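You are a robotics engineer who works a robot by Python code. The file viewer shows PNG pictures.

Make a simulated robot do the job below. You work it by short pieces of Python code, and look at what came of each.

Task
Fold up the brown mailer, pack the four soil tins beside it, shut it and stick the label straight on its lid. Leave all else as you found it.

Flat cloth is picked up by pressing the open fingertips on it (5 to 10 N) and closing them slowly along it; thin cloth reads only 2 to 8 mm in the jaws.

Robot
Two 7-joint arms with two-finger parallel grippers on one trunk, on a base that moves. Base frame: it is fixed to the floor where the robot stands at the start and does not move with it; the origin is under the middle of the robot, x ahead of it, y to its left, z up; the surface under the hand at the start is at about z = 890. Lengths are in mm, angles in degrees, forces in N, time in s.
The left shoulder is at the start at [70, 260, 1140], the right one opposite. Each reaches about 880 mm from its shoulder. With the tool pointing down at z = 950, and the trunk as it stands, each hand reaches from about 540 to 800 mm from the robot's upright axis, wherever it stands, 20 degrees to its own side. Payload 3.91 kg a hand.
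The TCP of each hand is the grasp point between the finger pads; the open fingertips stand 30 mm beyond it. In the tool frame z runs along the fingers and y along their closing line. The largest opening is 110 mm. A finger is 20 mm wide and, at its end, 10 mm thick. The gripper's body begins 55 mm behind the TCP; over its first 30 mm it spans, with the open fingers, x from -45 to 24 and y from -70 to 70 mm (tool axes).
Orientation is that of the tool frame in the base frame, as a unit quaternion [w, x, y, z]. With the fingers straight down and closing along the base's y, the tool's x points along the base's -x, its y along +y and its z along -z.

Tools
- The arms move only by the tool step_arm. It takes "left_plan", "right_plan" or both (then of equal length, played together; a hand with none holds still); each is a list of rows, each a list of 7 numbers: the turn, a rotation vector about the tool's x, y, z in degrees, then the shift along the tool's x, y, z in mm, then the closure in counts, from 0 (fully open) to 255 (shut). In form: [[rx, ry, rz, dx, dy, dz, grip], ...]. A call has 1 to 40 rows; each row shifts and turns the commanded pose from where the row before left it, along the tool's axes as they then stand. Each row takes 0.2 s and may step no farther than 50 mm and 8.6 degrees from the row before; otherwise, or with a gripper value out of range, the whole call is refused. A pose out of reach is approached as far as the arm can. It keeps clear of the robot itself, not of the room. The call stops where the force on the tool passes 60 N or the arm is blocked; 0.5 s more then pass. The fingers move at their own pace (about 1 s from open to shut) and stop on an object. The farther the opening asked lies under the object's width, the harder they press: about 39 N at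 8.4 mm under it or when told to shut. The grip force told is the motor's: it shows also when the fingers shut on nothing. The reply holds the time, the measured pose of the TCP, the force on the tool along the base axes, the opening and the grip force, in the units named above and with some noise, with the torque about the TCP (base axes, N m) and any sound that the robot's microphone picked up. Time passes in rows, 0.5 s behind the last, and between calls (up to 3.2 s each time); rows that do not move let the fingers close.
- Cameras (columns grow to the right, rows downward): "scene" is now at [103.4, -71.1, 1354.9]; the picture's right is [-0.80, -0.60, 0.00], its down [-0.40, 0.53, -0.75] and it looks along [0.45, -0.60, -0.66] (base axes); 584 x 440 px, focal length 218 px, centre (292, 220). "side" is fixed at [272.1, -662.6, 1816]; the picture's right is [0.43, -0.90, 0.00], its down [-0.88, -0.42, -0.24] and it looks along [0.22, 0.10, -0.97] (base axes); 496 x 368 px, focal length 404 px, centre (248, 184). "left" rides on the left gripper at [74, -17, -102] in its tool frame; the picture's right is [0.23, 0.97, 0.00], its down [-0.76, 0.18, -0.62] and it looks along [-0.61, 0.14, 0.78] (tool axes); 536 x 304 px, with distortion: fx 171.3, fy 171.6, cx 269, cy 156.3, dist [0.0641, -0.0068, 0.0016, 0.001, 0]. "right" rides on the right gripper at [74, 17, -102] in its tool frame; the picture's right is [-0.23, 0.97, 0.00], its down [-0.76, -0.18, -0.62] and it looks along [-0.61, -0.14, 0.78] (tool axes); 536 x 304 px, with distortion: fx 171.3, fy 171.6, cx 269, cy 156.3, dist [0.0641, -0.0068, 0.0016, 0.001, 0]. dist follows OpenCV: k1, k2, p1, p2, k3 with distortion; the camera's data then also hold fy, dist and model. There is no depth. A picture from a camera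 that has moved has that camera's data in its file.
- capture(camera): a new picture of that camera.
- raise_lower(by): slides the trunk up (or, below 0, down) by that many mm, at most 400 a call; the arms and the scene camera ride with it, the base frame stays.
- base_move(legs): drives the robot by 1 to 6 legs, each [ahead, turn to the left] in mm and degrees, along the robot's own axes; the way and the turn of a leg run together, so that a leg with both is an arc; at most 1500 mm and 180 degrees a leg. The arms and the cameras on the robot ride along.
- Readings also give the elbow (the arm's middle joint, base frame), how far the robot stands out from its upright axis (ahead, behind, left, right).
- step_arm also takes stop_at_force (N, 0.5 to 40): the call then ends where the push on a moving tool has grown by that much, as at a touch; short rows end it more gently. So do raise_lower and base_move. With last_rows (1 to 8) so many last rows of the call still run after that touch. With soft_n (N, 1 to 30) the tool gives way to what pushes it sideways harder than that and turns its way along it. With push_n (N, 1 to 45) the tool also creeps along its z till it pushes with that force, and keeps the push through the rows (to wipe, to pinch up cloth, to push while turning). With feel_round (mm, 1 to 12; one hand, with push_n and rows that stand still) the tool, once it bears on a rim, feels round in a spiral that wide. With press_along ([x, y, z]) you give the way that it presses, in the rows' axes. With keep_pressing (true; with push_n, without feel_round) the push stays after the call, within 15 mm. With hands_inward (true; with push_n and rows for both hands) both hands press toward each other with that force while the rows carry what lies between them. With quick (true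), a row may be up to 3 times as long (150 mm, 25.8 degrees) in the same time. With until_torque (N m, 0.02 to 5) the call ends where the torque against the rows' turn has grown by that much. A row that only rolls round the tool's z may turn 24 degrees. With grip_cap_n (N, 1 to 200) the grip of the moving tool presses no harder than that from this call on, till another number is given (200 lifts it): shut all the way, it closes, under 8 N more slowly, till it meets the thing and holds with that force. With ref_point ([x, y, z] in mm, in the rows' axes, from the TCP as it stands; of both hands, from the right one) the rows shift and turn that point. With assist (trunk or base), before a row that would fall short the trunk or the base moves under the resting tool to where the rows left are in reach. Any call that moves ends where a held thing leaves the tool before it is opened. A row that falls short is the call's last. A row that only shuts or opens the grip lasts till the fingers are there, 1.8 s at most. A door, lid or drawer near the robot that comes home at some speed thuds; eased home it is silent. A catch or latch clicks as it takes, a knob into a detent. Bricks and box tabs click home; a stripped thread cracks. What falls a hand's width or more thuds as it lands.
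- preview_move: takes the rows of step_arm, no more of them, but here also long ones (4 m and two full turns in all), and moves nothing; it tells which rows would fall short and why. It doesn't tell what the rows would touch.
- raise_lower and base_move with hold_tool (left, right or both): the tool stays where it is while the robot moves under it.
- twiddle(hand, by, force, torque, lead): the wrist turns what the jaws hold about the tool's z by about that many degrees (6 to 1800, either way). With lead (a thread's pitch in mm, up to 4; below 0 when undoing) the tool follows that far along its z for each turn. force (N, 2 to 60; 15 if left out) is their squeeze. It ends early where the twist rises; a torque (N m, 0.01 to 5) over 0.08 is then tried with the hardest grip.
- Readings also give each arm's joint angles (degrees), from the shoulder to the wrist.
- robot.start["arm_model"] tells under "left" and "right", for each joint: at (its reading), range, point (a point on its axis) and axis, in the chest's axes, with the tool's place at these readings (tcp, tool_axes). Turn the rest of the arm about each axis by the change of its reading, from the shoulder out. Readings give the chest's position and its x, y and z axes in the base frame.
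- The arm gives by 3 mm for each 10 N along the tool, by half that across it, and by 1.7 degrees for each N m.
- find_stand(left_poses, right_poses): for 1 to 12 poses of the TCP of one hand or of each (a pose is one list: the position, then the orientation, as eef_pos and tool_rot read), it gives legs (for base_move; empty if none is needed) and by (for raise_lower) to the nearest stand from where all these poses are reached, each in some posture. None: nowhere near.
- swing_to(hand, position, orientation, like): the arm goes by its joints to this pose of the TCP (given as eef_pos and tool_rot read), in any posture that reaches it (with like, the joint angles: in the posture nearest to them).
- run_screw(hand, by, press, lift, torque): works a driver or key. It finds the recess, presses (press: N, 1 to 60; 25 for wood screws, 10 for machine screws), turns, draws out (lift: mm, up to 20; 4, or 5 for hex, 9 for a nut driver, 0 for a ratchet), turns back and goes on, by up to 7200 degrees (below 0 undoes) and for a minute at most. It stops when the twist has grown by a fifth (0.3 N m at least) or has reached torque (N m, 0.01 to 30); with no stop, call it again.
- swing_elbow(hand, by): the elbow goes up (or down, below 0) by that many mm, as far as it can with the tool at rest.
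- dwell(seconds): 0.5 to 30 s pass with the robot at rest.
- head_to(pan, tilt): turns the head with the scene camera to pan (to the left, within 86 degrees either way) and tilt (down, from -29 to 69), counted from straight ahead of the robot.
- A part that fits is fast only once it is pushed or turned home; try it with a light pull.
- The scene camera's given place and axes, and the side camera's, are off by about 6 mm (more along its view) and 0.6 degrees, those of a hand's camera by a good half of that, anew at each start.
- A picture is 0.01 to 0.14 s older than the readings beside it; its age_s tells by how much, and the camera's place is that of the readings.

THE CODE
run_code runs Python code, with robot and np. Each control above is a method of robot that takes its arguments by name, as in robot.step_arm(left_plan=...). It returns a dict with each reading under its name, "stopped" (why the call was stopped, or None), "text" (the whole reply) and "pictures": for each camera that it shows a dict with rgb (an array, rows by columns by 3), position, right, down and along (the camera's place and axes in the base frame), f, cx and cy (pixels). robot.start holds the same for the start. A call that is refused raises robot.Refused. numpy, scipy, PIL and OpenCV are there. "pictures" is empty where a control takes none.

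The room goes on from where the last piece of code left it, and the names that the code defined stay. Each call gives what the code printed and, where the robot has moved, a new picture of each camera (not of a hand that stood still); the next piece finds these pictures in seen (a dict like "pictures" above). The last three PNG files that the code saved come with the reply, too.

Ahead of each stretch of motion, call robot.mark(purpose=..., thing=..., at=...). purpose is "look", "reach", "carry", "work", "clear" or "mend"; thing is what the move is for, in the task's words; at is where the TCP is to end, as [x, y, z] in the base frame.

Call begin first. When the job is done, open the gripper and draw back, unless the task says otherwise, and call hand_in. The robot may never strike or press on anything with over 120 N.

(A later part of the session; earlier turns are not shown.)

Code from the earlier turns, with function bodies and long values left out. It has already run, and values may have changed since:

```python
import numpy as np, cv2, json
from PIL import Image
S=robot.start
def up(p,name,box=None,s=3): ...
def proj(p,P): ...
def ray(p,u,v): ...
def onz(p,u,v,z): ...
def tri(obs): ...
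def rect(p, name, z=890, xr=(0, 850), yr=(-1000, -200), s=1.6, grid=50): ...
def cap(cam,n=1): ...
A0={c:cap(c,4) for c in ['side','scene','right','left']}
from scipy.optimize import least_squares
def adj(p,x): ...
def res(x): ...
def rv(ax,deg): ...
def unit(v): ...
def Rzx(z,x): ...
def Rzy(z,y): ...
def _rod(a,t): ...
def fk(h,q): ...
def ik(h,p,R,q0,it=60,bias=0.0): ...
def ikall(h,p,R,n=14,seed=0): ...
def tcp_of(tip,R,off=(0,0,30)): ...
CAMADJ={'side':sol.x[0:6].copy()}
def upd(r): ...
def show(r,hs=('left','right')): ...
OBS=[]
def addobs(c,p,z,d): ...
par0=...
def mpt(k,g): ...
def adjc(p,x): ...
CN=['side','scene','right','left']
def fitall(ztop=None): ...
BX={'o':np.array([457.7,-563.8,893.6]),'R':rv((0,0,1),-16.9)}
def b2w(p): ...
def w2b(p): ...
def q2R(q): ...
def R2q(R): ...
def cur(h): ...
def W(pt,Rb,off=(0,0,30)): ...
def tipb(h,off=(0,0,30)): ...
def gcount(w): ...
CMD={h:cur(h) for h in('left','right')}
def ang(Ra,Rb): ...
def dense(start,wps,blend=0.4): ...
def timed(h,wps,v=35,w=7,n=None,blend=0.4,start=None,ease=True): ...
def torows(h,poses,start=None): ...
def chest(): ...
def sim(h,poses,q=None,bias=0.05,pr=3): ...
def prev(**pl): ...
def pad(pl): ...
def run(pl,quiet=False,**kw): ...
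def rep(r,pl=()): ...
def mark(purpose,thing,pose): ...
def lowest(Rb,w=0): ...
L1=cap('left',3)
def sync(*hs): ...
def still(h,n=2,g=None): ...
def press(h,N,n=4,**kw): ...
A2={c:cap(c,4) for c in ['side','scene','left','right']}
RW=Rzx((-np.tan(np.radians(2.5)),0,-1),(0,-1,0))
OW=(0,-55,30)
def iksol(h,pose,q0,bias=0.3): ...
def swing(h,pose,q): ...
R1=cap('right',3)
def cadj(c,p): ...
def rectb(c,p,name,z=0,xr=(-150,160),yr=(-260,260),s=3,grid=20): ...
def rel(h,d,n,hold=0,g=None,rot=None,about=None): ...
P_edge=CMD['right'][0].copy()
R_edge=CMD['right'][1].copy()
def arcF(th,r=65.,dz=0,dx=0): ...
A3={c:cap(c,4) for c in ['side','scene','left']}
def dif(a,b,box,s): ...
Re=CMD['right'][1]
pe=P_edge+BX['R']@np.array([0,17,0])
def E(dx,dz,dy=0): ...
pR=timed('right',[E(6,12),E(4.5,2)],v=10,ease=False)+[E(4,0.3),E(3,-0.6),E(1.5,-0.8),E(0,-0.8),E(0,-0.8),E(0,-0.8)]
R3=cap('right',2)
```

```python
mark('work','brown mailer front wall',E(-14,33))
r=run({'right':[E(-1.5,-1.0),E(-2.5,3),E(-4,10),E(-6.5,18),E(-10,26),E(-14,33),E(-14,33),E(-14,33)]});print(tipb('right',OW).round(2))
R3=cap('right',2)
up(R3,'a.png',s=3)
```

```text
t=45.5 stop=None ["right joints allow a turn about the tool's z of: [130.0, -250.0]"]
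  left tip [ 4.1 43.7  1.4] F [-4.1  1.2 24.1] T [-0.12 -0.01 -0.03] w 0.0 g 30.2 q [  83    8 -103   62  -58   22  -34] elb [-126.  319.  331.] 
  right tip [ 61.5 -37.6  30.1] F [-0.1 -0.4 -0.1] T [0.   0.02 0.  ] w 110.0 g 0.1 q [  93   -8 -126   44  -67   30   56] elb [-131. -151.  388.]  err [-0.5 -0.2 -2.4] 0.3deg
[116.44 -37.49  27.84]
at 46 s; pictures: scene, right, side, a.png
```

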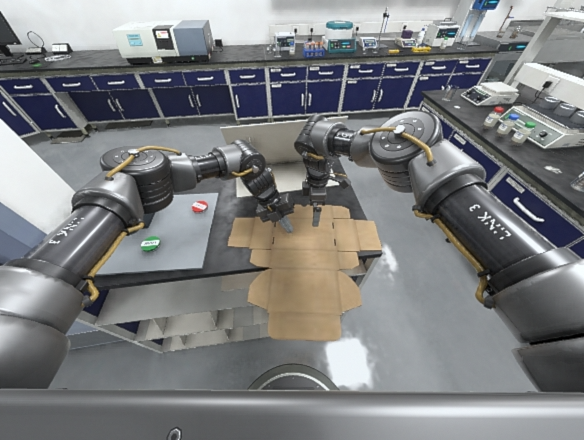

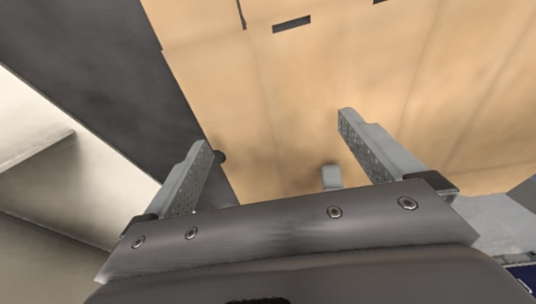

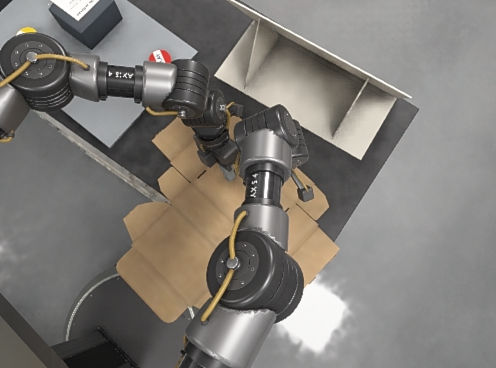

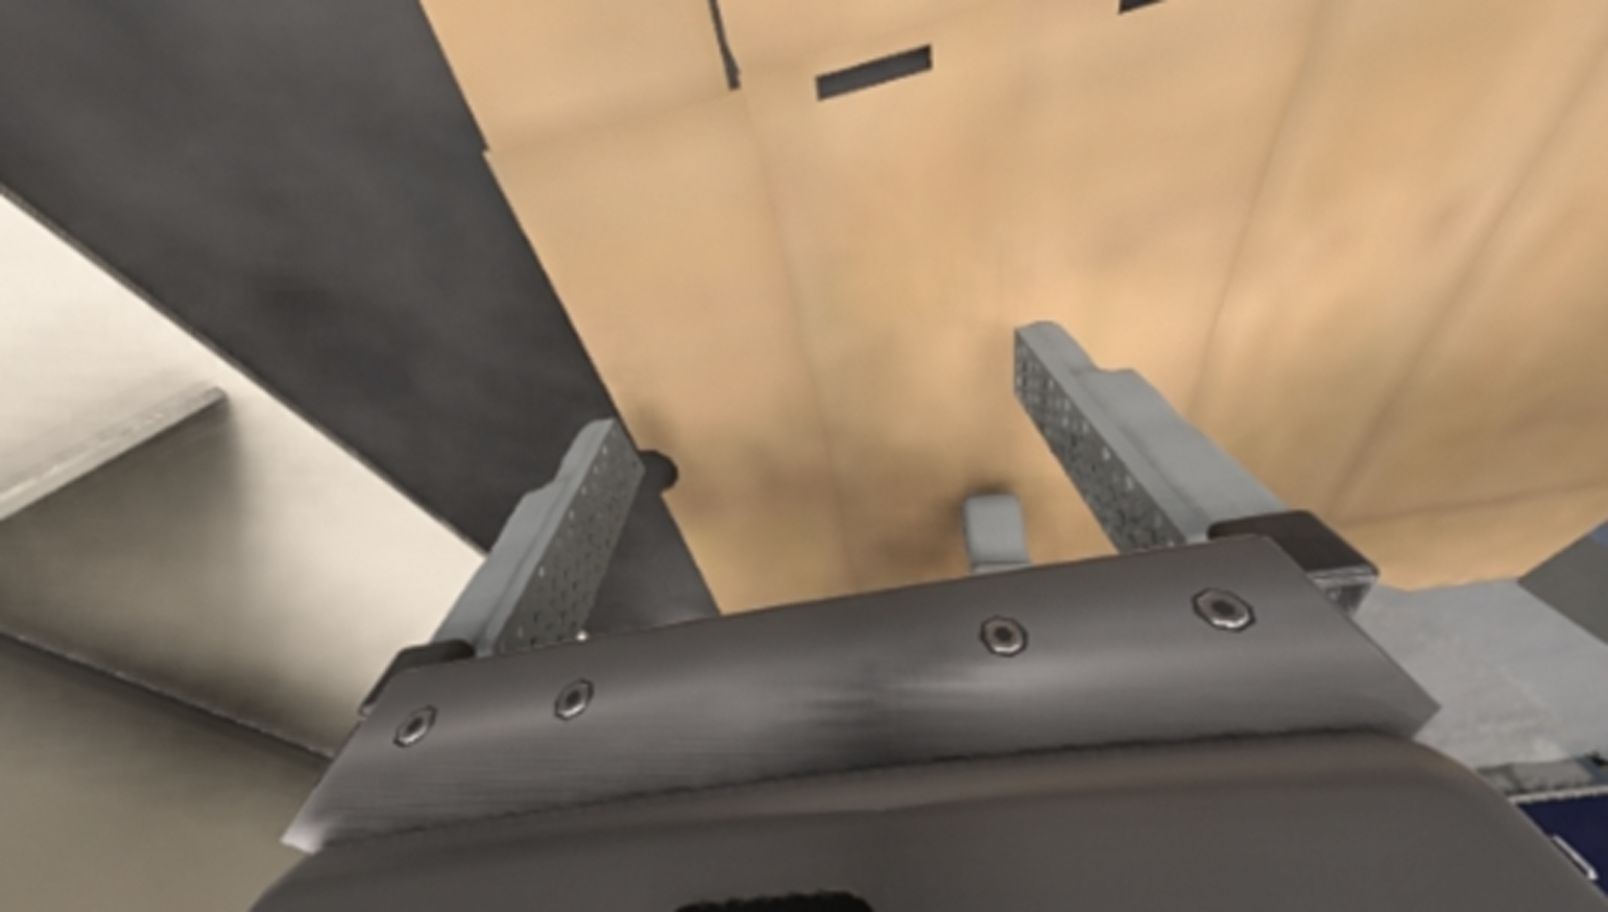

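```python
_m0=mpt
par0['s0']=21.5;PN=list(par0)
def mpt(k,g):
    T=dict(sL0f=(g['s0'],g['sb']),sL0b=(-g['s0'],g['sb']),sR0f=(g['s0'],-g['sb']),sR0b=(-g['s0'],-g['sb']))
    return np.array(T[k]+(0.,)) if k in T else _m0(k,g)
addobs('right',R1,(0,0,3),dict(sR2=(902,156),sR0f=(1011,120),sR0b=(1200,61),sR1=(1337,15),FR=(823,157),fTR=(589,226),BL=(1385,541),eFR2=(520,45)))
addobs('left',L1,(0,0,3),dict(FL=(565,63),sL2=(599,182),sL0f=(607,293),sL0b=(615,414),sL1=(617,467),FR=(1218,163),sR2=(1167,221),sR0f=(1117,289),sR0b=(1055,370),sR1=(1025,411),BR=(1012,435),iRF=(1393,201)))
TOOLCAM={'right':dict(position=np.array([74,17,-102.]),),'left':dict(position=np.array([74,-17,-102.]))}
for h in('left','right'):
    p=A0[h];pp=np.array(S[h+'_eef_pos']);RR=q2R(S[h+'_tool_rot'])
    q={k:v for k,v in p.items() if k!='rgb'};q['position']=RR.T@(p['position']-pp)
    for k in('right','down','along'):q[k]=RR.T@p[k]
    TOOLCAM[h]=q;print(q['position'].round(2))
FING=[('right',(9.5,-55,30),(204.5,140.2),.7),('right',(-9.5,-55,30),(215,156),.7),('right',(9.5,55,30),(338.3,110),.7),('right',(-9.5,55,30),(338.3,130.3),.7),
('left',(9.5,-55,30),(207.6,106),1.5),('left',(9.5,55,30),(331,133.6),1.5),('left',(9.5,0,30),(269.5,119.5),1.5)]
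def fitall(ztop=None):
    def res(x):
        g=dict(zip(PN,x[28:]));Rb=rv((0,0,1),x[27]);r=[];cache={}
        for c,p,k,u,v in OBS:
            if id(p) not in cache:i=CN.index(c);cache[id(p)]=adjc(p,x[6*i:6*i+6])
            r+=list((proj(cache[id(p)],x[24:27]+Rb@mpt(k,g))[0]-(u,v))/(0.8 if (p is R1 or p is L1) else 0.45))
        for c,P,uv,s in FING:
            i=CN.index(c);r+=list((proj(adjc(TOOLCAM[c],x[6*i:6*i+6]),P)[0]-uv)/s)
        for i,c in enumerate(CN):
            s=0.55 if c in('right','left') else 1
            r+=list(x[6*i:6*i+3]/(np.array([3.5,3.5,5])*s))+list(x[6*i+3:6*i+6]/(0.4*s))
        if ztop:r.append((x[26]-ztop)/0.5)
        return np.array(r)
    s=least_squares(res,np.r_[np.zeros(24),458,-564,893,-16.5,list(par0.values())],loss='soft_l1')
    print(s.x[:24].reshape(4,6).round(2),'rms',np.sqrt(np.mean(s.fun**2)).round(2));print('pose',s.x[24:28].round(2));print({k:round(float(v),1) for k,v in zip(PN,s.x[28:])})
    return s.x
xs=fitall(892.0)
for i,c in enumerate(CN):CAMADJ[c]=xs[6*i:6*i+6]
G=dict(zip(PN,xs[28:]))
BX['o']=xs[24:27].copy();BX['R']=rv((0,0,1),xs[27])
im=rectb('side',A0['side'],None,xr=(-340,150),yr=(-260,260),s=2.6,grid=20)
Image.fromarray(im).save('a.png')
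rectb('right',A0['right'],'b.png',xr=(-150,150),yr=(-260,260),s=3,grid=20);
```

```text
[  72.5   -17.   -101.95]
[  72.9    18.6  -100.96]
[[ 0.42 -0.27 -4.93 -0.02  0.13 -0.33]
 [-1.7  -1.54 -4.88  0.   -0.34 -0.45]
 [-2.69 -4.46  3.06  0.21  0.1   0.44]
 [-3.29  0.93 -8.16 -0.05  0.34 -0.15]] rms 4.27
pose [ 457.68 -566.03  891.87  -16.72]
{'a': 68.6, 'b': 106.6, 's1': 48.8, 'sb': 102.1, 'e1x': 116.7, 'e1y': 168.0, 'e2x': 130.4, 'e2y': 143.6, 'ox': 67.7, 'oy': 177.4, 'ix': 60.7, 'iy': 249.8, 'fx': 134.4, 'fy': 106.4, 'dx': 237.1, 'dy': 156.5, 'lx': 265.4, 'ly': 98.3, 'droop': 0.7, 's0': 21.4}
at 46 s; pictures: a.png, b.png
```

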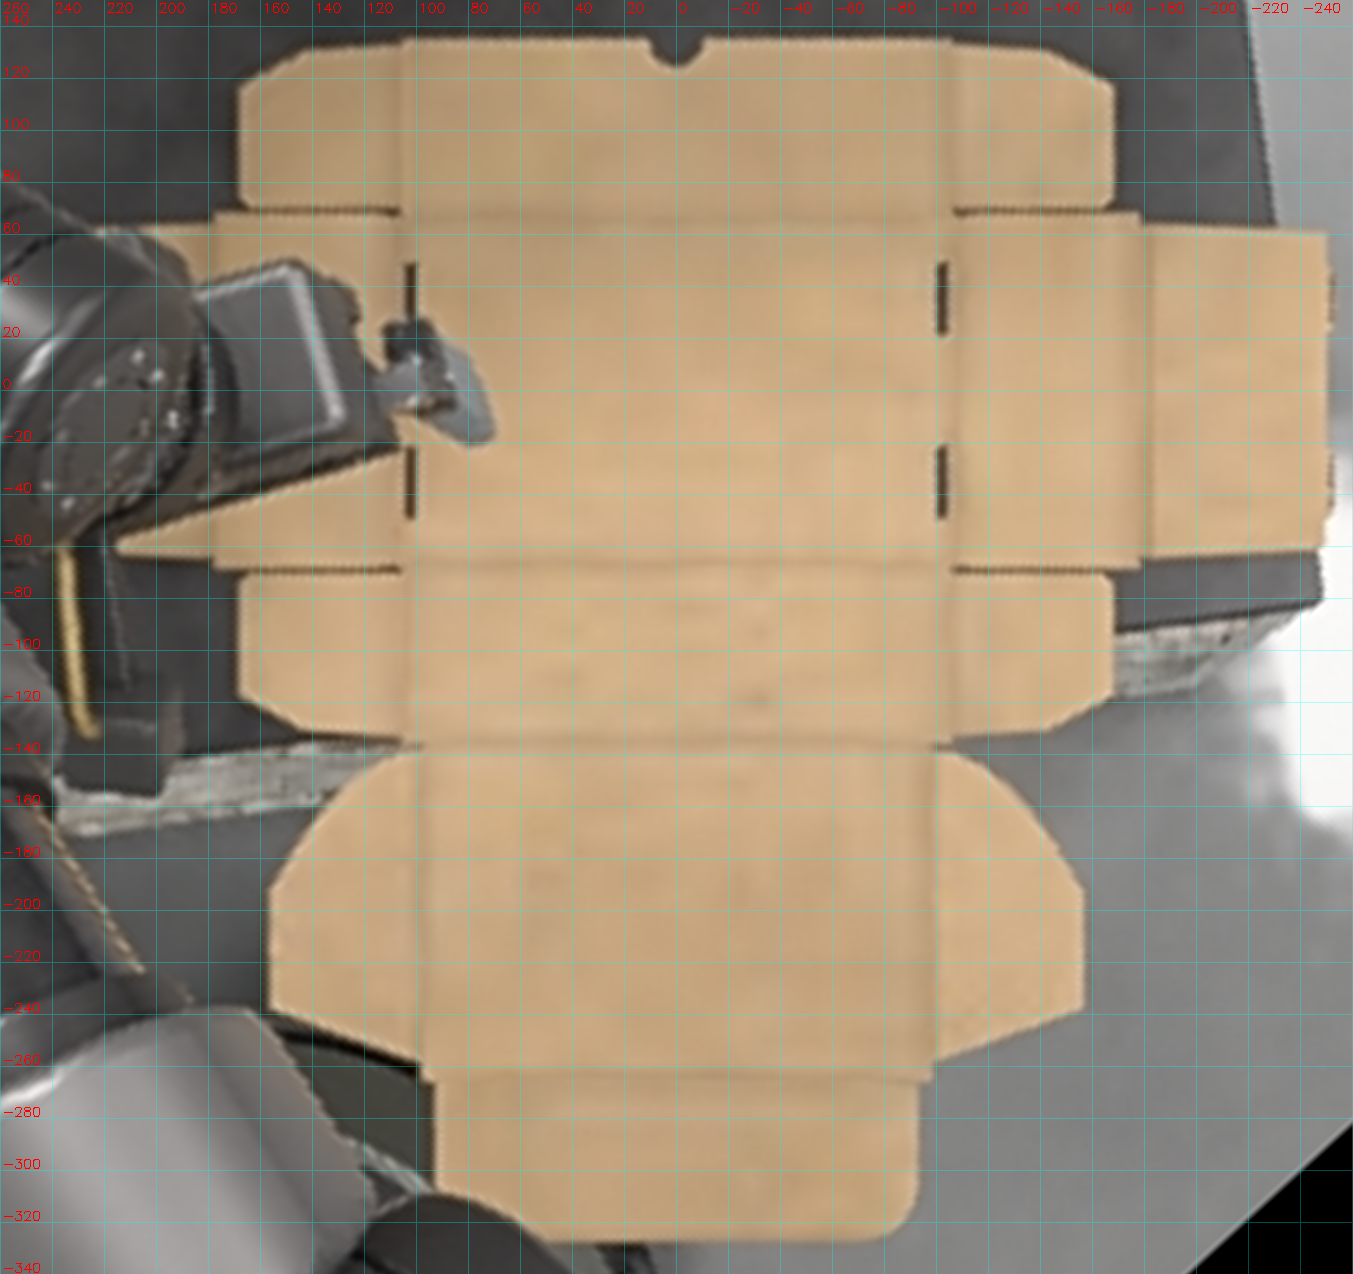

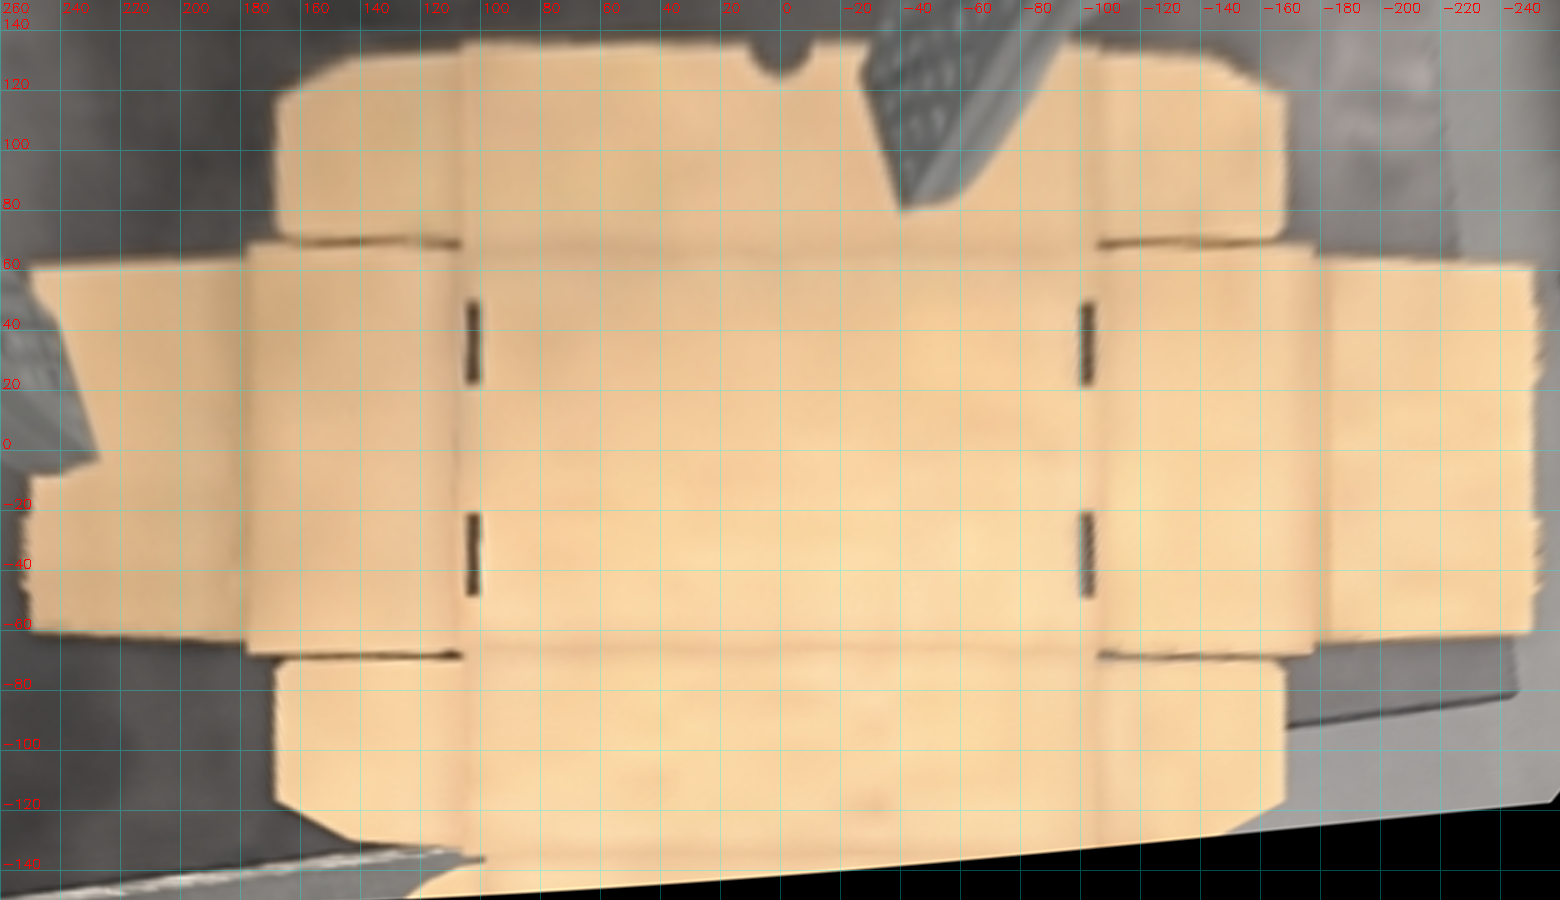

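```python
for h in('left','right'):
    p=S['pictures'][h];pp=np.array(S[h+'_eef_pos']);RR=q2R(S[h+'_tool_rot'])
    q={k:v for k,v in p.items() if k!='rgb'};q['position']=RR.T@(p['position']-pp)
    for k in('right','down','along'):q[k]=RR.T@p[k]
    print(q['position'].round(2),q['right'].round(3),q['down'].round(3),q['along'].round(3));q['position']=np.array([74,17 if h=='right' else -17,-102.]);TOOLCAM[h]=q
for c,p,k,u,v in OBS:
    e=proj(cadj(c,p),b2w(mpt(k,G)))[0]-(u,v)
    if np.abs(e).max()>1.2:print(c,'R1' if p is R1 else 'L1' if p is L1 else '',k,e.round(1))
for c,P,uv,s in FING:print(c,P,(proj(cadj(c,TOOLCAM[c]),P)[0]-uv).round(1))
for i in range(5):
    p=cap('right');print(p['position'],p['along'])
```

```text
[  72.5   -17.   -101.95] [ 0.23   0.973 -0.002] [-0.764  0.179 -0.62 ] [-0.604  0.144  0.784]
[  72.9    18.6  -100.96] [-0.227  0.974  0.002] [-0.762 -0.177 -0.624] [-0.607 -0.143  0.782]
right R1 BL [-58.5  13. ]
right R1 eFR2 [-0.2 -1.3]
right (9.5, -55, 30) [ 3.5 -1.3]
right (-9.5, -55, 30) [ 2.2 -0.3]
right (9.5, 55, 30) [0.9 0.5]
right (-9.5, 55, 30) [0.4 1.2]
left (9.5, -55, 30) [2.3 1.7]
left (9.5, 55, 30) [-0.4  0.6]
left (9.5, 0, 30) [4.  2.4]
[ 474.6 -684.9 1056. ] [ 0.2805  0.5497 -0.7869]
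[ 474.6 -684.9 1056. ] [ 0.2805  0.5497 -0.7869]
[ 474.6 -684.9 1056. ] [ 0.2805  0.5497 -0.7869]
[ 474.6 -684.9 1056. ] [ 0.2805  0.5497 -0.7869]
[ 474.6 -684.9 1056. ] [ 0.2805  0.5497 -0.7869]
at 46 s; pictures: none, as the robot has not moved
```

```python
OBS[:]=[o for o in OBS if not(o[1] is R1 and o[2]=='BL')]
for h in('left','right'):
    p=cap(h);pp,RR=cur(h);print(h,(RR.T@(p['position']-pp)).round(2),(RR.T@p['along']).round(3))
xs=fitall(892.0)
for i,c in enumerate(CN):CAMADJ[c]=xs[6*i:6*i+6]
G=dict(zip(PN,xs[28:]))
BX['o']=xs[24:27].copy();BX['R']=rv((0,0,1),xs[27]);BX0=dict(BX)
for c,P,uv,s in FING:print(c,P,(proj(cadj(c,TOOLCAM[c]),P)[0]-uv).round(1))
# articulated model
HX,HY=67.0,106.0
def hinge(pt,ax,deg):
    R=rv(ax,deg) if deg else np.eye(3);pt=np.array(pt,float);T=np.eye(4);T[:3,:3]=R;T[:3,3]=pt-R@pt;return T
ST0=dict(f=0,b=0,lid=0,tuck=0,eFL=0,eFR=0,eBL=0,eBR=0,oL=0,oR=0,iL=0,iR=0,dL=0,dR=0)
def panels(a):
    P={};I=np.eye(4)
    def add(n,T,poly):P[n]=(T@np.array([[x,y,0,1.] for x,y in poly]).T).T[:,:3]
    add('base',I,[(HX,HY),(HX,-HY),(-HX,-HY),(-HX,HY)])
    Tf=hinge((HX,0,0),(0,-1,0),a['f']);Tb=hinge((-HX,0,0),(0,1,0),a['b'])
    add('f',Tf,[(HX,106),(134,106),(134,10),(127,7),(124,0),(127,-7),(134,-10),(134,-106),(HX,-106)])
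    add('b',Tb,[(-HX,106),(-136,106),(-136,-106),(-HX,-106)])
    Tl=Tb@hinge((-136,0,0),(0,1,0),a['lid']);add('lid',Tl,[(-136,98),(-264,98),(-264,-98),(-136,-98)])
    add('tuck',Tl@hinge((-264,0,0),(0,1,0),a['tuck']),[(-264,93),(-308,93),(-321,87),(-327,74),(-327,-74),(-321,-87),(-308,-93),(-264,-93)])
    for s,n in((1,'L'),(-1,'R')):
        for T,sx,m in((Tf,1,'F'),(Tb,-1,'B')):
            add('e'+m+n,T@hinge((0,s*104.5,0),(s,0,0),a['e'+m+n]),[(sx*x,s*y) for x,y in[(69.5,104.5),(69.5,163),(74,168),(116.5,168),(130,144),(132.5,104.5)]])
        To=hinge((0,s*HY,0),(s,0,0),a['o'+n]);add('o'+n,To,[(67.7,s*HY),(67.7,s*176),(-67.7,s*176),(-67.7,s*HY)])
        Ts=To@hinge((0,s*176,0),(s,0,0),a['i'+n]/2);Ti=Ts@hinge((0,s*181,0),(s,0,0),a['i'+n]/2)
        add('i'+n,Ti,[(64,s*181),(60.7,s*249.5),(-60.7,s*249.5),(-64,s*181)])
        add('d'+n,Tl@hinge((0,s*98,0),(s,0,0),a['d'+n]),[(x,s*y) for x,y in[(-139,98),(-141,110),(-149,124),(-161,136),(-193,156.5),(-237,156.5),(-257,98)]])
        for sx in(1,-1):add('slot%s%d'%(n,sx),I,[(sx*21.4,s*100),(sx*48.8,s*100),(sx*48.8,s*104.3),(sx*21.4,s*104.3)])
    return P
def overlay(c,p,a,box=None,s=3,skip=(),extra=(),col=(255,0,0)):
    box=box or (0,0,p['rgb'].shape[1],p['rgb'].shape[0])
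    im=cv2.resize(p['rgb'][box[1]:box[3],box[0]:box[2]],None,fx=s,fy=s,interpolation=cv2.INTER_CUBIC).copy();q=cadj(c,p)
    polys=[] if a is None else [v for k,v in panels(a).items() if k not in skip]
    for poly in polys+list(extra):
        poly=np.array(poly,float)
        for A,B in zip(poly,np.roll(poly,-1,0)):
            n=max(2,int(np.linalg.norm(A-B)/3));uv=(proj(q,BX['o']+np.linspace(A,B,n)@BX['R'].T)-box[:2])*s
            for u,v in uv:
                if np.isfinite(u) and abs(u)<1e4 and abs(v)<1e4:cv2.circle(im,(int(u),int(v)),1,col,-1)
    return im
def save(n,*ims,v=False):
    if v:
        w=max(i.shape[1] for i in ims);ims=[np.pad(i,((0,0),(0,w-i.shape[1]),(0,0))) for i in ims];Image.fromarray(np.vstack(ims)).save(n)
    else:
        hh=max(i.shape[0] for i in ims);ims=[np.pad(i,((0,hh-i.shape[0]),(0,0),(0,0))) for i in ims];Image.fromarray(np.hstack(ims)).save(n)
from scipy.ndimage import map_coordinates, gaussian_filter
def brown(p):
    x=p['rgb'].astype(float);return (x[...,0]-x[...,2])
def fitedges(pics,a,free=(),pose=True,use=None,rng=(5,3,2),verbose=True):
    "fit pose and angles to brown/non-brown boundaries"
    a=dict(a);o0=BX['o'].copy();y0=np.degrees(np.arctan2(BX['R'][1,0],BX['R'][0,0]))
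    x=np.r_[o0[:2],y0,[a[k] for k in free]];x0=x.copy()
    def pts(x):
        b=dict(a);b.update(zip(free,x[3:]));R=rv((0,0,1),x[2]);o=np.r_[x[:2],o0[2]];A=[];B=[]
        for k,poly in panels(b).items():
            if k.startswith('slot') or(use and k not in use):continue
            for U,V in zip(poly,np.roll(poly,-1,0)):
                n=int(round(np.linalg.norm(U-V),3)/6)
                for t in (np.arange(n)+.5)/max(n,1):A.append(U+(V-U)*t);B.append(U+(V-U)*(t+1/np.linalg.norm(V-U)))
        return o+np.array(A)@R.T,o+np.array(B)@R.T
    Q={c:cadj(c,p) for c,p in pics.items()};BR={c:gaussian_filter(brown(p),0.5) for c,p in pics.items()}
    for rg in rng:
        A,B=pts(x);M=[]
        for c in pics:
            ua=proj(Q[c],A);t=proj(Q[c],B)-ua;t/=np.linalg.norm(t,axis=1)[:,None]+1e-9;nn=np.stack([-t[:,1],t[:,0]],1)
            H,Wd=BR[c].shape;ok=np.isfinite(ua).all(1)&(ua[:,0]>6)&(ua[:,0]<Wd-6)&(ua[:,1]>6)&(ua[:,1]<H-6)
            ds=np.arange(-rg-1.5,rg+1.51,0.25);idx=[];tg=[]
            for i in np.where(ok)[0]:
                pr=map_coordinates(BR[c],[ua[i,1]+nn[i,1]*ds-.5,ua[i,0]+nn[i,0]*ds-.5],order=1)
                lo,hi=sorted((pr[0],pr[-1]))
                if hi<40 or lo>22:continue
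                g=(pr>(lo+hi)/2);j=np.where(g[1:]!=g[:-1])[0]
                if len(j)!=1:continue
                j=j[0];d=ds[j]+0.25*((lo+hi)/2-pr[j])/(pr[j+1]-pr[j]);idx.append(i);tg.append(ua[i]+nn[i]*d)
            if idx:M.append((c,np.array(idx),np.array(tg),nn[idx]))
        def res(x):
            A,_=pts(x);r=[np.nan_to_num(((proj(Q[c],A[i])-tg)*nn).sum(1))/0.5 for c,i,tg,nn in M]
            return np.r_[np.concatenate(r),(x[:3]-x0[:3])/(30 if pose else 0.01),(x[3:]-x0[3:])/40]
        s=least_squares(res,x,loss='cauchy',diff_step=1e-4);x=s.x
    a.update({k:round(float(v),1) for k,v in zip(free,x[3:])})
    if verbose:print('pose',x[:3].round(2),{k:a[k] for k in free},'n',[(c,len(i)) for c,i,_,_ in M],'med',np.median(np.abs(s.fun)).round(2))
    return x[:3],a
def setbox(x): BX['o']=np.r_[x[:2],BX['o'][2]];BX['R']=rv((0,0,1),x[2])
AN=dict(ST0)
def look(n=3,cams=('side','scene','left','right')): return {c:cap(c,n) for c in cams}
A4=look()
for c in A4: fitedges({c:A4[c]},AN,rng=(8,5,3,2))
x,_=fitedges(A4,AN,free=('f',),rng=(8,5,3,2));setbox(x)
save('a.png',overlay('side',A4['side'],AN,(110,100,360,335),3.2),overlay('scene',A4['scene'],AN,(210,190,400,350),4))
save('b.png',overlay('left',A4['left'],AN,(0,0,536,220)),overlay('right',A4['right'],AN,(0,0,536,220)),v=True)
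```

```text
left [  73.22  -17.34 -102.23] [-0.607  0.142  0.782]
right [  73.26   15.69 -101.81] [-0.607 -0.142  0.782]
[[ 0.56 -0.43 -3.28 -0.02  0.08 -0.31]
 [-2.21 -1.56 -4.06 -0.01 -0.32 -0.42]
 [-1.18 -4.17  3.96  0.33 -0.05  0.38]
 [-4.27  1.48 -7.37  0.04  0.47 -0.07]] rms 0.79
pose [ 457.48 -565.45  892.08  -16.74]
{'a': 68.3, 'b': 106.5, 's1': 48.6, 'sb': 102.0, 'e1x': 116.4, 'e1y': 167.7, 'e2x': 129.9, 'e2y': 143.3, 'ox': 67.5, 'oy': 177.1, 'ix': 60.7, 'iy': 249.4, 'fx': 133.8, 'fy': 106.2, 'dx': 236.7, 'dy': 156.3, 'lx': 265.0, 'ly': 98.1, 'droop': 0.7, 's0': 21.3}
right (9.5, -55, 30) [ 1.8 -1.4]
right (-9.5, -55, 30) [ 0.7 -0.3]
right (9.5, 55, 30) [-0.2  0.2]
right (-9.5, 55, 30) [-0.5  1.1]
left (9.5, -55, 30) [2.7 1.1]
left (9.5, 55, 30) [0.5 0. ]
left (9.5, 0, 30) [4.7 1.8]
pose [ 454.77 -564.26  -18.22] {} n [('side', 201)] med 0.45
pose [ 454.55 -564.35  -18.44] {} n [('scene', 253)] med 0.52
pose [ 454.01 -565.38  -18.54] {} n [('left', 102)] med 0.9
pose [ 451.46 -577.85  -18.7 ] {} n [('right', 100)] med 0.5
pose [ 454.42 -564.86  -18.44] {'f': 1.9} n [('side', 205), ('scene', 256), ('left', 102), ('right', 48)] med 0.57
at 46 s; pictures: a.png, b.png
```

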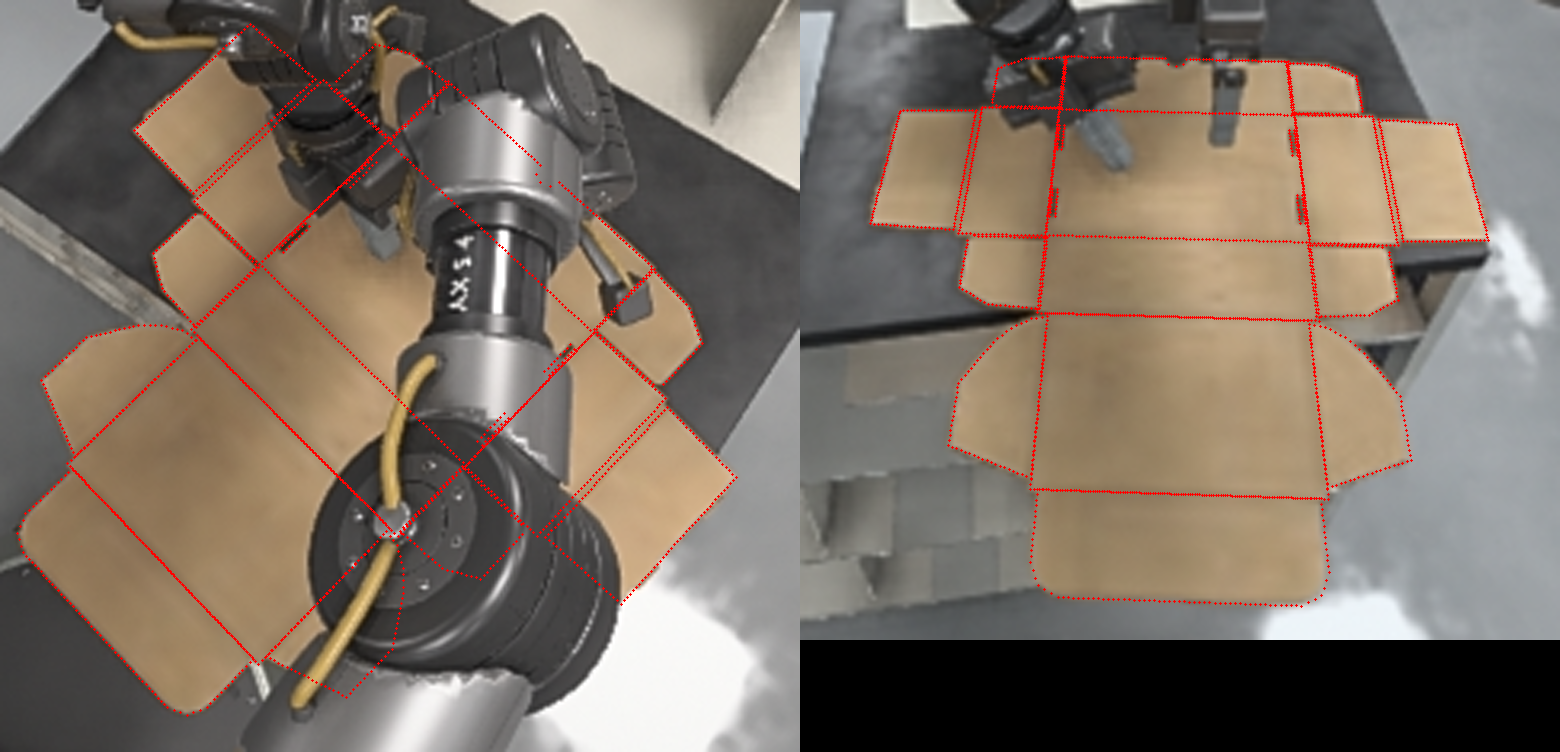

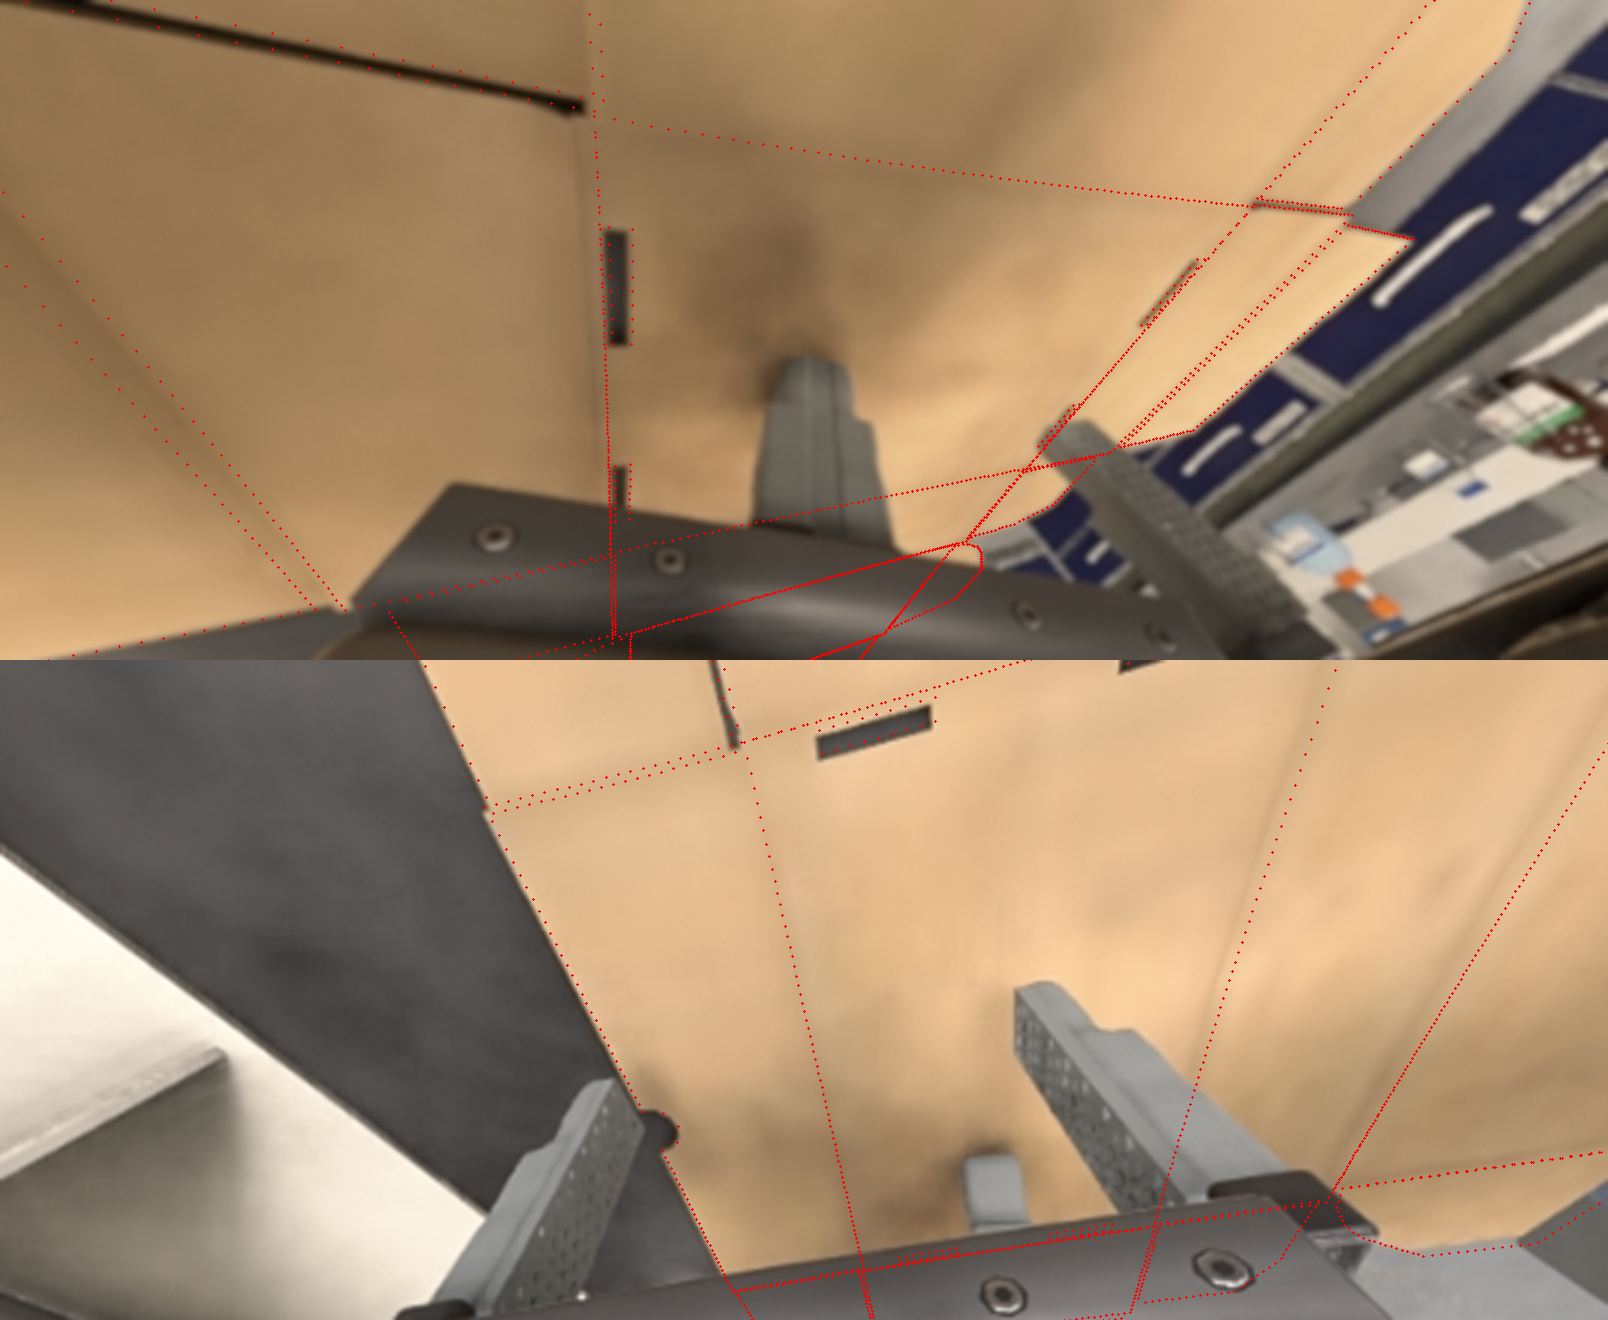

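```python
T0=np.array([309.1,-779.2]);TA=np.array([np.cos(np.radians(9)),-np.sin(np.radians(9))]);TB=np.array([-TA[1],TA[0]])
def tab(p): d=np.array(p)[:2]-T0;return np.array([d@TA,d@TB])
def yaw(): return np.degrees(np.arctan2(BX['R'][1,0],BX['R'][0,0]))
def carry(pose,o1,y1,f):
    "pose moved with the box by fraction f toward centre o1, yaw y1"
    Rr=rv((0,0,1),(y1-yaw())*f) if f else np.eye(3);o=BX['o']+f*np.r_[np.array(o1)-BX['o'][:2],0]
    return (o+Rr@(pose[0]-BX['o']),Rr@pose[1])+tuple(pose[2:])
o1=T0+95*TA+116*TB;y1=-30
print(o1,tab(BX['o']))
RV=Rzx((0,0,-1),(0,-1,0))
pW=timed('right',[W((52,-42,6),RV)],v=12,ease=False)
Wd=W((52,-42,-3),RV)+(0,);Hd=CMD['left']+(255,)
fs=(1-np.cos(np.linspace(0,np.pi,11)[1:]))/2
sW=[carry(Wd,o1,y1,f) for f in fs];sH=[carry(Hd,o1,y1,f) for f in fs]
qW=sim('right',pW+sW,pr=5);qH=sim('left',sH,pr=5)
prev(right=pW+sW,left=[Hd]*len(pW)+sH)
B_=dict(BX);setbox(np.r_[o1,y1])
RK=Rzx((-np.tan(np.radians(16)),0,-1),(0,-1,0))
hk=[W((140,-98,30),RK,OW)+(0,),W((130,-98,-22),RK,OW)+(0,),W((110,-98,25),RK,OW)+(0,),W((70,-98,45),RK,OW)+(0,),W((40,-98,40),RK,OW)+(0,)]
sim('right',hk,q=qW,pr=1,bias=0.1)
print(tab(b2w((128,-88,0))))
BX.update(B_)
prev(right=pW+sW+hk,left=[Hd]*len(pW)+sH+[sH[-1]]*len(hk));
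```

```text
[ 421.0767903  -679.48942667] [110.00203939 234.43306313]
0 [  92   -5 -123   48  -67   25   57] err 0.0 marg 17 elbow [-126. -166.  389.] wr [ 41. -20. 316.]
5 [  89    2 -116   56  -68   14   60] err 0.0 marg 16 elbow [-121. -214.  371.] wr [ 36. -59. 292.]
10 [  89   15 -113   66  -68    9   64] err 0.0 marg 16 elbow [-126. -299.  373.] wr [  38. -152.  294.]
12 [  89   17 -113   66  -69    8   64] err 0.0 marg 15 elbow [-127. -309.  373.] wr [  38. -164.  294.]
0 [  83    8 -103   61  -58   22  -35] err 0.0 marg 26 elbow [-136.  315.  335.] wr [ 24. 155. 273.]
5 [  84  -10 -113   37  -58   37  -43] err 0.0 marg 13 elbow [-145.  198.  337.] wr [ 33.  60. 272.]
9 [  84  -21 -134   26  -40   56  -30] err 0.0 marg 2 elbow [-165.  139.  331.] wr [ 19.  14. 259.]
every row is in reach
0 [  93    3 -147   33  -62   65   49] err 76.8 marg 0 elbow [-100. -131.  384.] wr [103. -39. 313.]
1 [  88    3 -147   32  -60   60   51] err 40.0 marg 0 elbow [-102. -135.  349.] wr [ 98. -49. 261.]
2 [  94   10 -133   44  -74   44   46] err 0.0 marg 10 elbow [ -93. -173.  396.] wr [ 96. -60. 316.]
3 [  97   20 -120   65  -77   31   56] err 0.0 marg 7 elbow [ -93. -232.  420.] wr [ 64. -75. 344.]
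4 [  98   24 -118   76  -74   27   64] err 0.0 marg 10 elbow [ -95. -259.  423.] wr [ 36. -83. 342.]
[182.96191503 -12.02617507]
right hand would fall short: row 14, 15 (row 14: joint 3 at its end (1 is at the shoulder); short by 9.0 mm and 2.0 degrees; another posture of the arm reaches the last pose; with assist the robot looks for a place from which the rows are in reach)
at 46 s; pictures: scene, side
```

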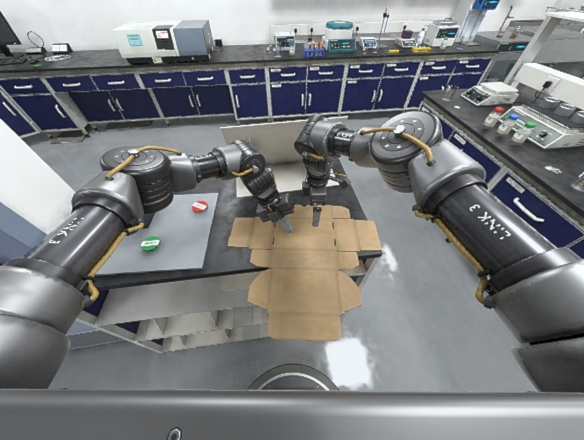

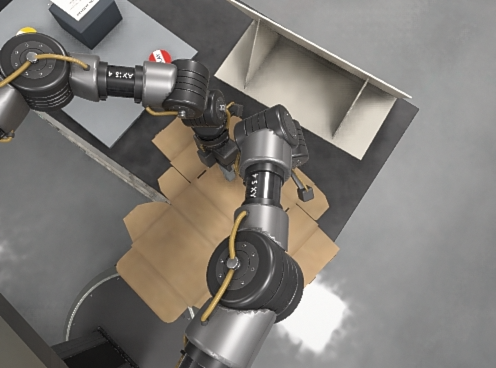

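```python
mark('carry','brown mailer',sW[-1])
r=run({'right':pW+timed('right',[W((52,-42,-4),RV)],v=2,ease=False,start=pW[-1])},stop_at_force=3,quiet=True);rep(r)
Wd=(CMD['right'][0]+[0,0,-3.0],CMD['right'][1],0);Hd=(CMD['left'][0]+[0,0,3.5],CMD['left'][1],255)
r=run({'right':[Wd]*3,'left':[Hd]*3})
```

```text
t=48.2 stop=stopped in row 7 (right hand): the force on the tool changed by as much as was asked; the commanded pose now lies on the row's line, as far along as the tool got ["right joints allow a turn about the tool's z of: [130.0, -250.0]", "stopped in row 7 (right hand): the force on the tool changed by as much as was asked; the commanded pose now lies on the row's line, as far along as the tool got"]
  left tip [ 5.7 45.8  2.9] F [-3.2  0.9 24. ] T [-0.13 -0.03 -0.01] w 0.0 g 30.5 q [  83    8 -103   62  -58   22  -34] elb [-133.  320.  334.] 
  right tip [ 51.3 -43.1   0.3] F [-0.8 -0.2  2. ] T [-0.01 -0.08  0.01] w 109.9 g 0.0 q [  91   -2 -121   54  -65   18   62] elb [-121. -185.  380.] 
t=48.8 stop=None ["left joints allow a turn about the tool's z of: [170.0, -220.0]", "right joints allow a turn about the tool's z of: [130.0, -250.0]"]
  left tip [ 5.7 45.8  3. ] F [-2.3  0.2 16.7] T [-0.09  0.   -0.03] w 0.0 g 30.4 q [  83    8 -103   62  -58   22  -34] elb [-133.  318.  333.]  err [-0.2 -0.2 -3.4] 0.2deg
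  right tip [ 51.9 -43.1   0.1] F [-2.6 -0.8  8.1] T [-0.01 -0.13 -0.05] w 109.2 g 0.0 q [  91   -2 -121   54  -65   18   62] elb [-120. -187.  380.]  err [0.5 0.1 2.8] 0.2deg
at 49 s; pictures: scene, right, side
```

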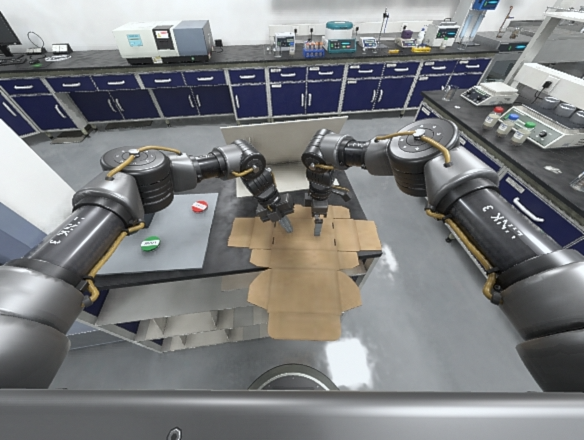

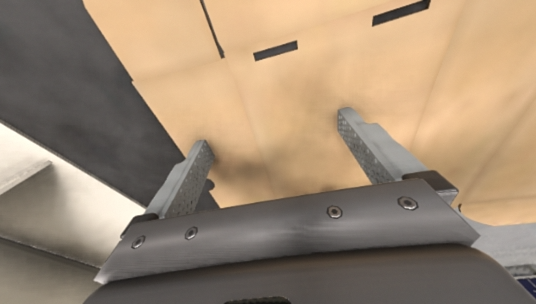

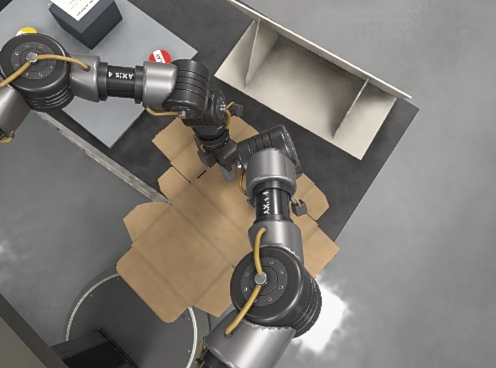

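```python
Hd=(CMD['left'][0]+[0,0,2.5],CMD['left'][1],255);Wd=CMD['right']+(0,)
fs=(1-np.cos(np.linspace(0,np.pi,12)[1:]))/2
sW=[carry(Wd,o1,y1,f) for f in fs];sH=[carry(Hd,o1,y1,f) for f in fs]
mark('carry','brown mailer',sW[-1])
r=run({'right':sW,'left':sH})
setbox(np.r_[o1,y1]);A5=look()
x,_=fitedges({c:A5[c] for c in('side','scene')},AN,rng=(8,5,3,2));setbox(x);print(tab(BX['o']))
def tabline():
    return [np.array([w2b(np.r_[T0+a*TA+b*TB,890.4]) for a,b in[(0,0),(330,0),(330,500),(0,500)]])]
save('a.png',overlay('side',A5['side'],AN,(130,120,400,368),3,extra=tabline()),overlay('scene',A5['scene'],AN,(240,190,440,360),4,extra=tabline()))
```

```text
t=50.2 stop=stopped in row 5 (left hand): the force on the tool passed its limit at 116 N (the readings are from after the stop); the commanded pose is now the measured one ["left joints allow a turn about the tool's z of: [170.0, -230.0]", "right joints allow a turn about the tool's z of: [120.0, -250.0]", 'stops so far: 1, the hardest at 116 N', 'stopped in row 5 (left hand): the force on the tool passed its limit at 116 N (the readings are from after the stop); the commanded pose is now the measured one']
  left tip [ 9.4 28.2  6.1] F [2.  0.9 3.5] T [-0.13 -0.14  0.04] w 0.0 g 0.0 q [  84    4 -104   58  -59   24  -36] elb [-131.  291.  341.]  err [-12.2 104.1  -2.5] 9.5deg
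  right tip [ 54.  -70.7   0.6] F [ 0.9 -0.3 -0.3] T [0.09 0.01 0.02] w 110.1 g 0.1 q [  91    2 -119   58  -65   16   63] elb [-116. -214.  378.]  err [  7.6 101.1   3.3] 9.3deg
pose [ 433.94 -675.02  -29.79] {} n [('side', 130), ('scene', 90)] med 1.41
[107.00223588 122.42568448]
at 50 s; hardest force stop 116 N; pictures: scene, right, left, side, a.png
```

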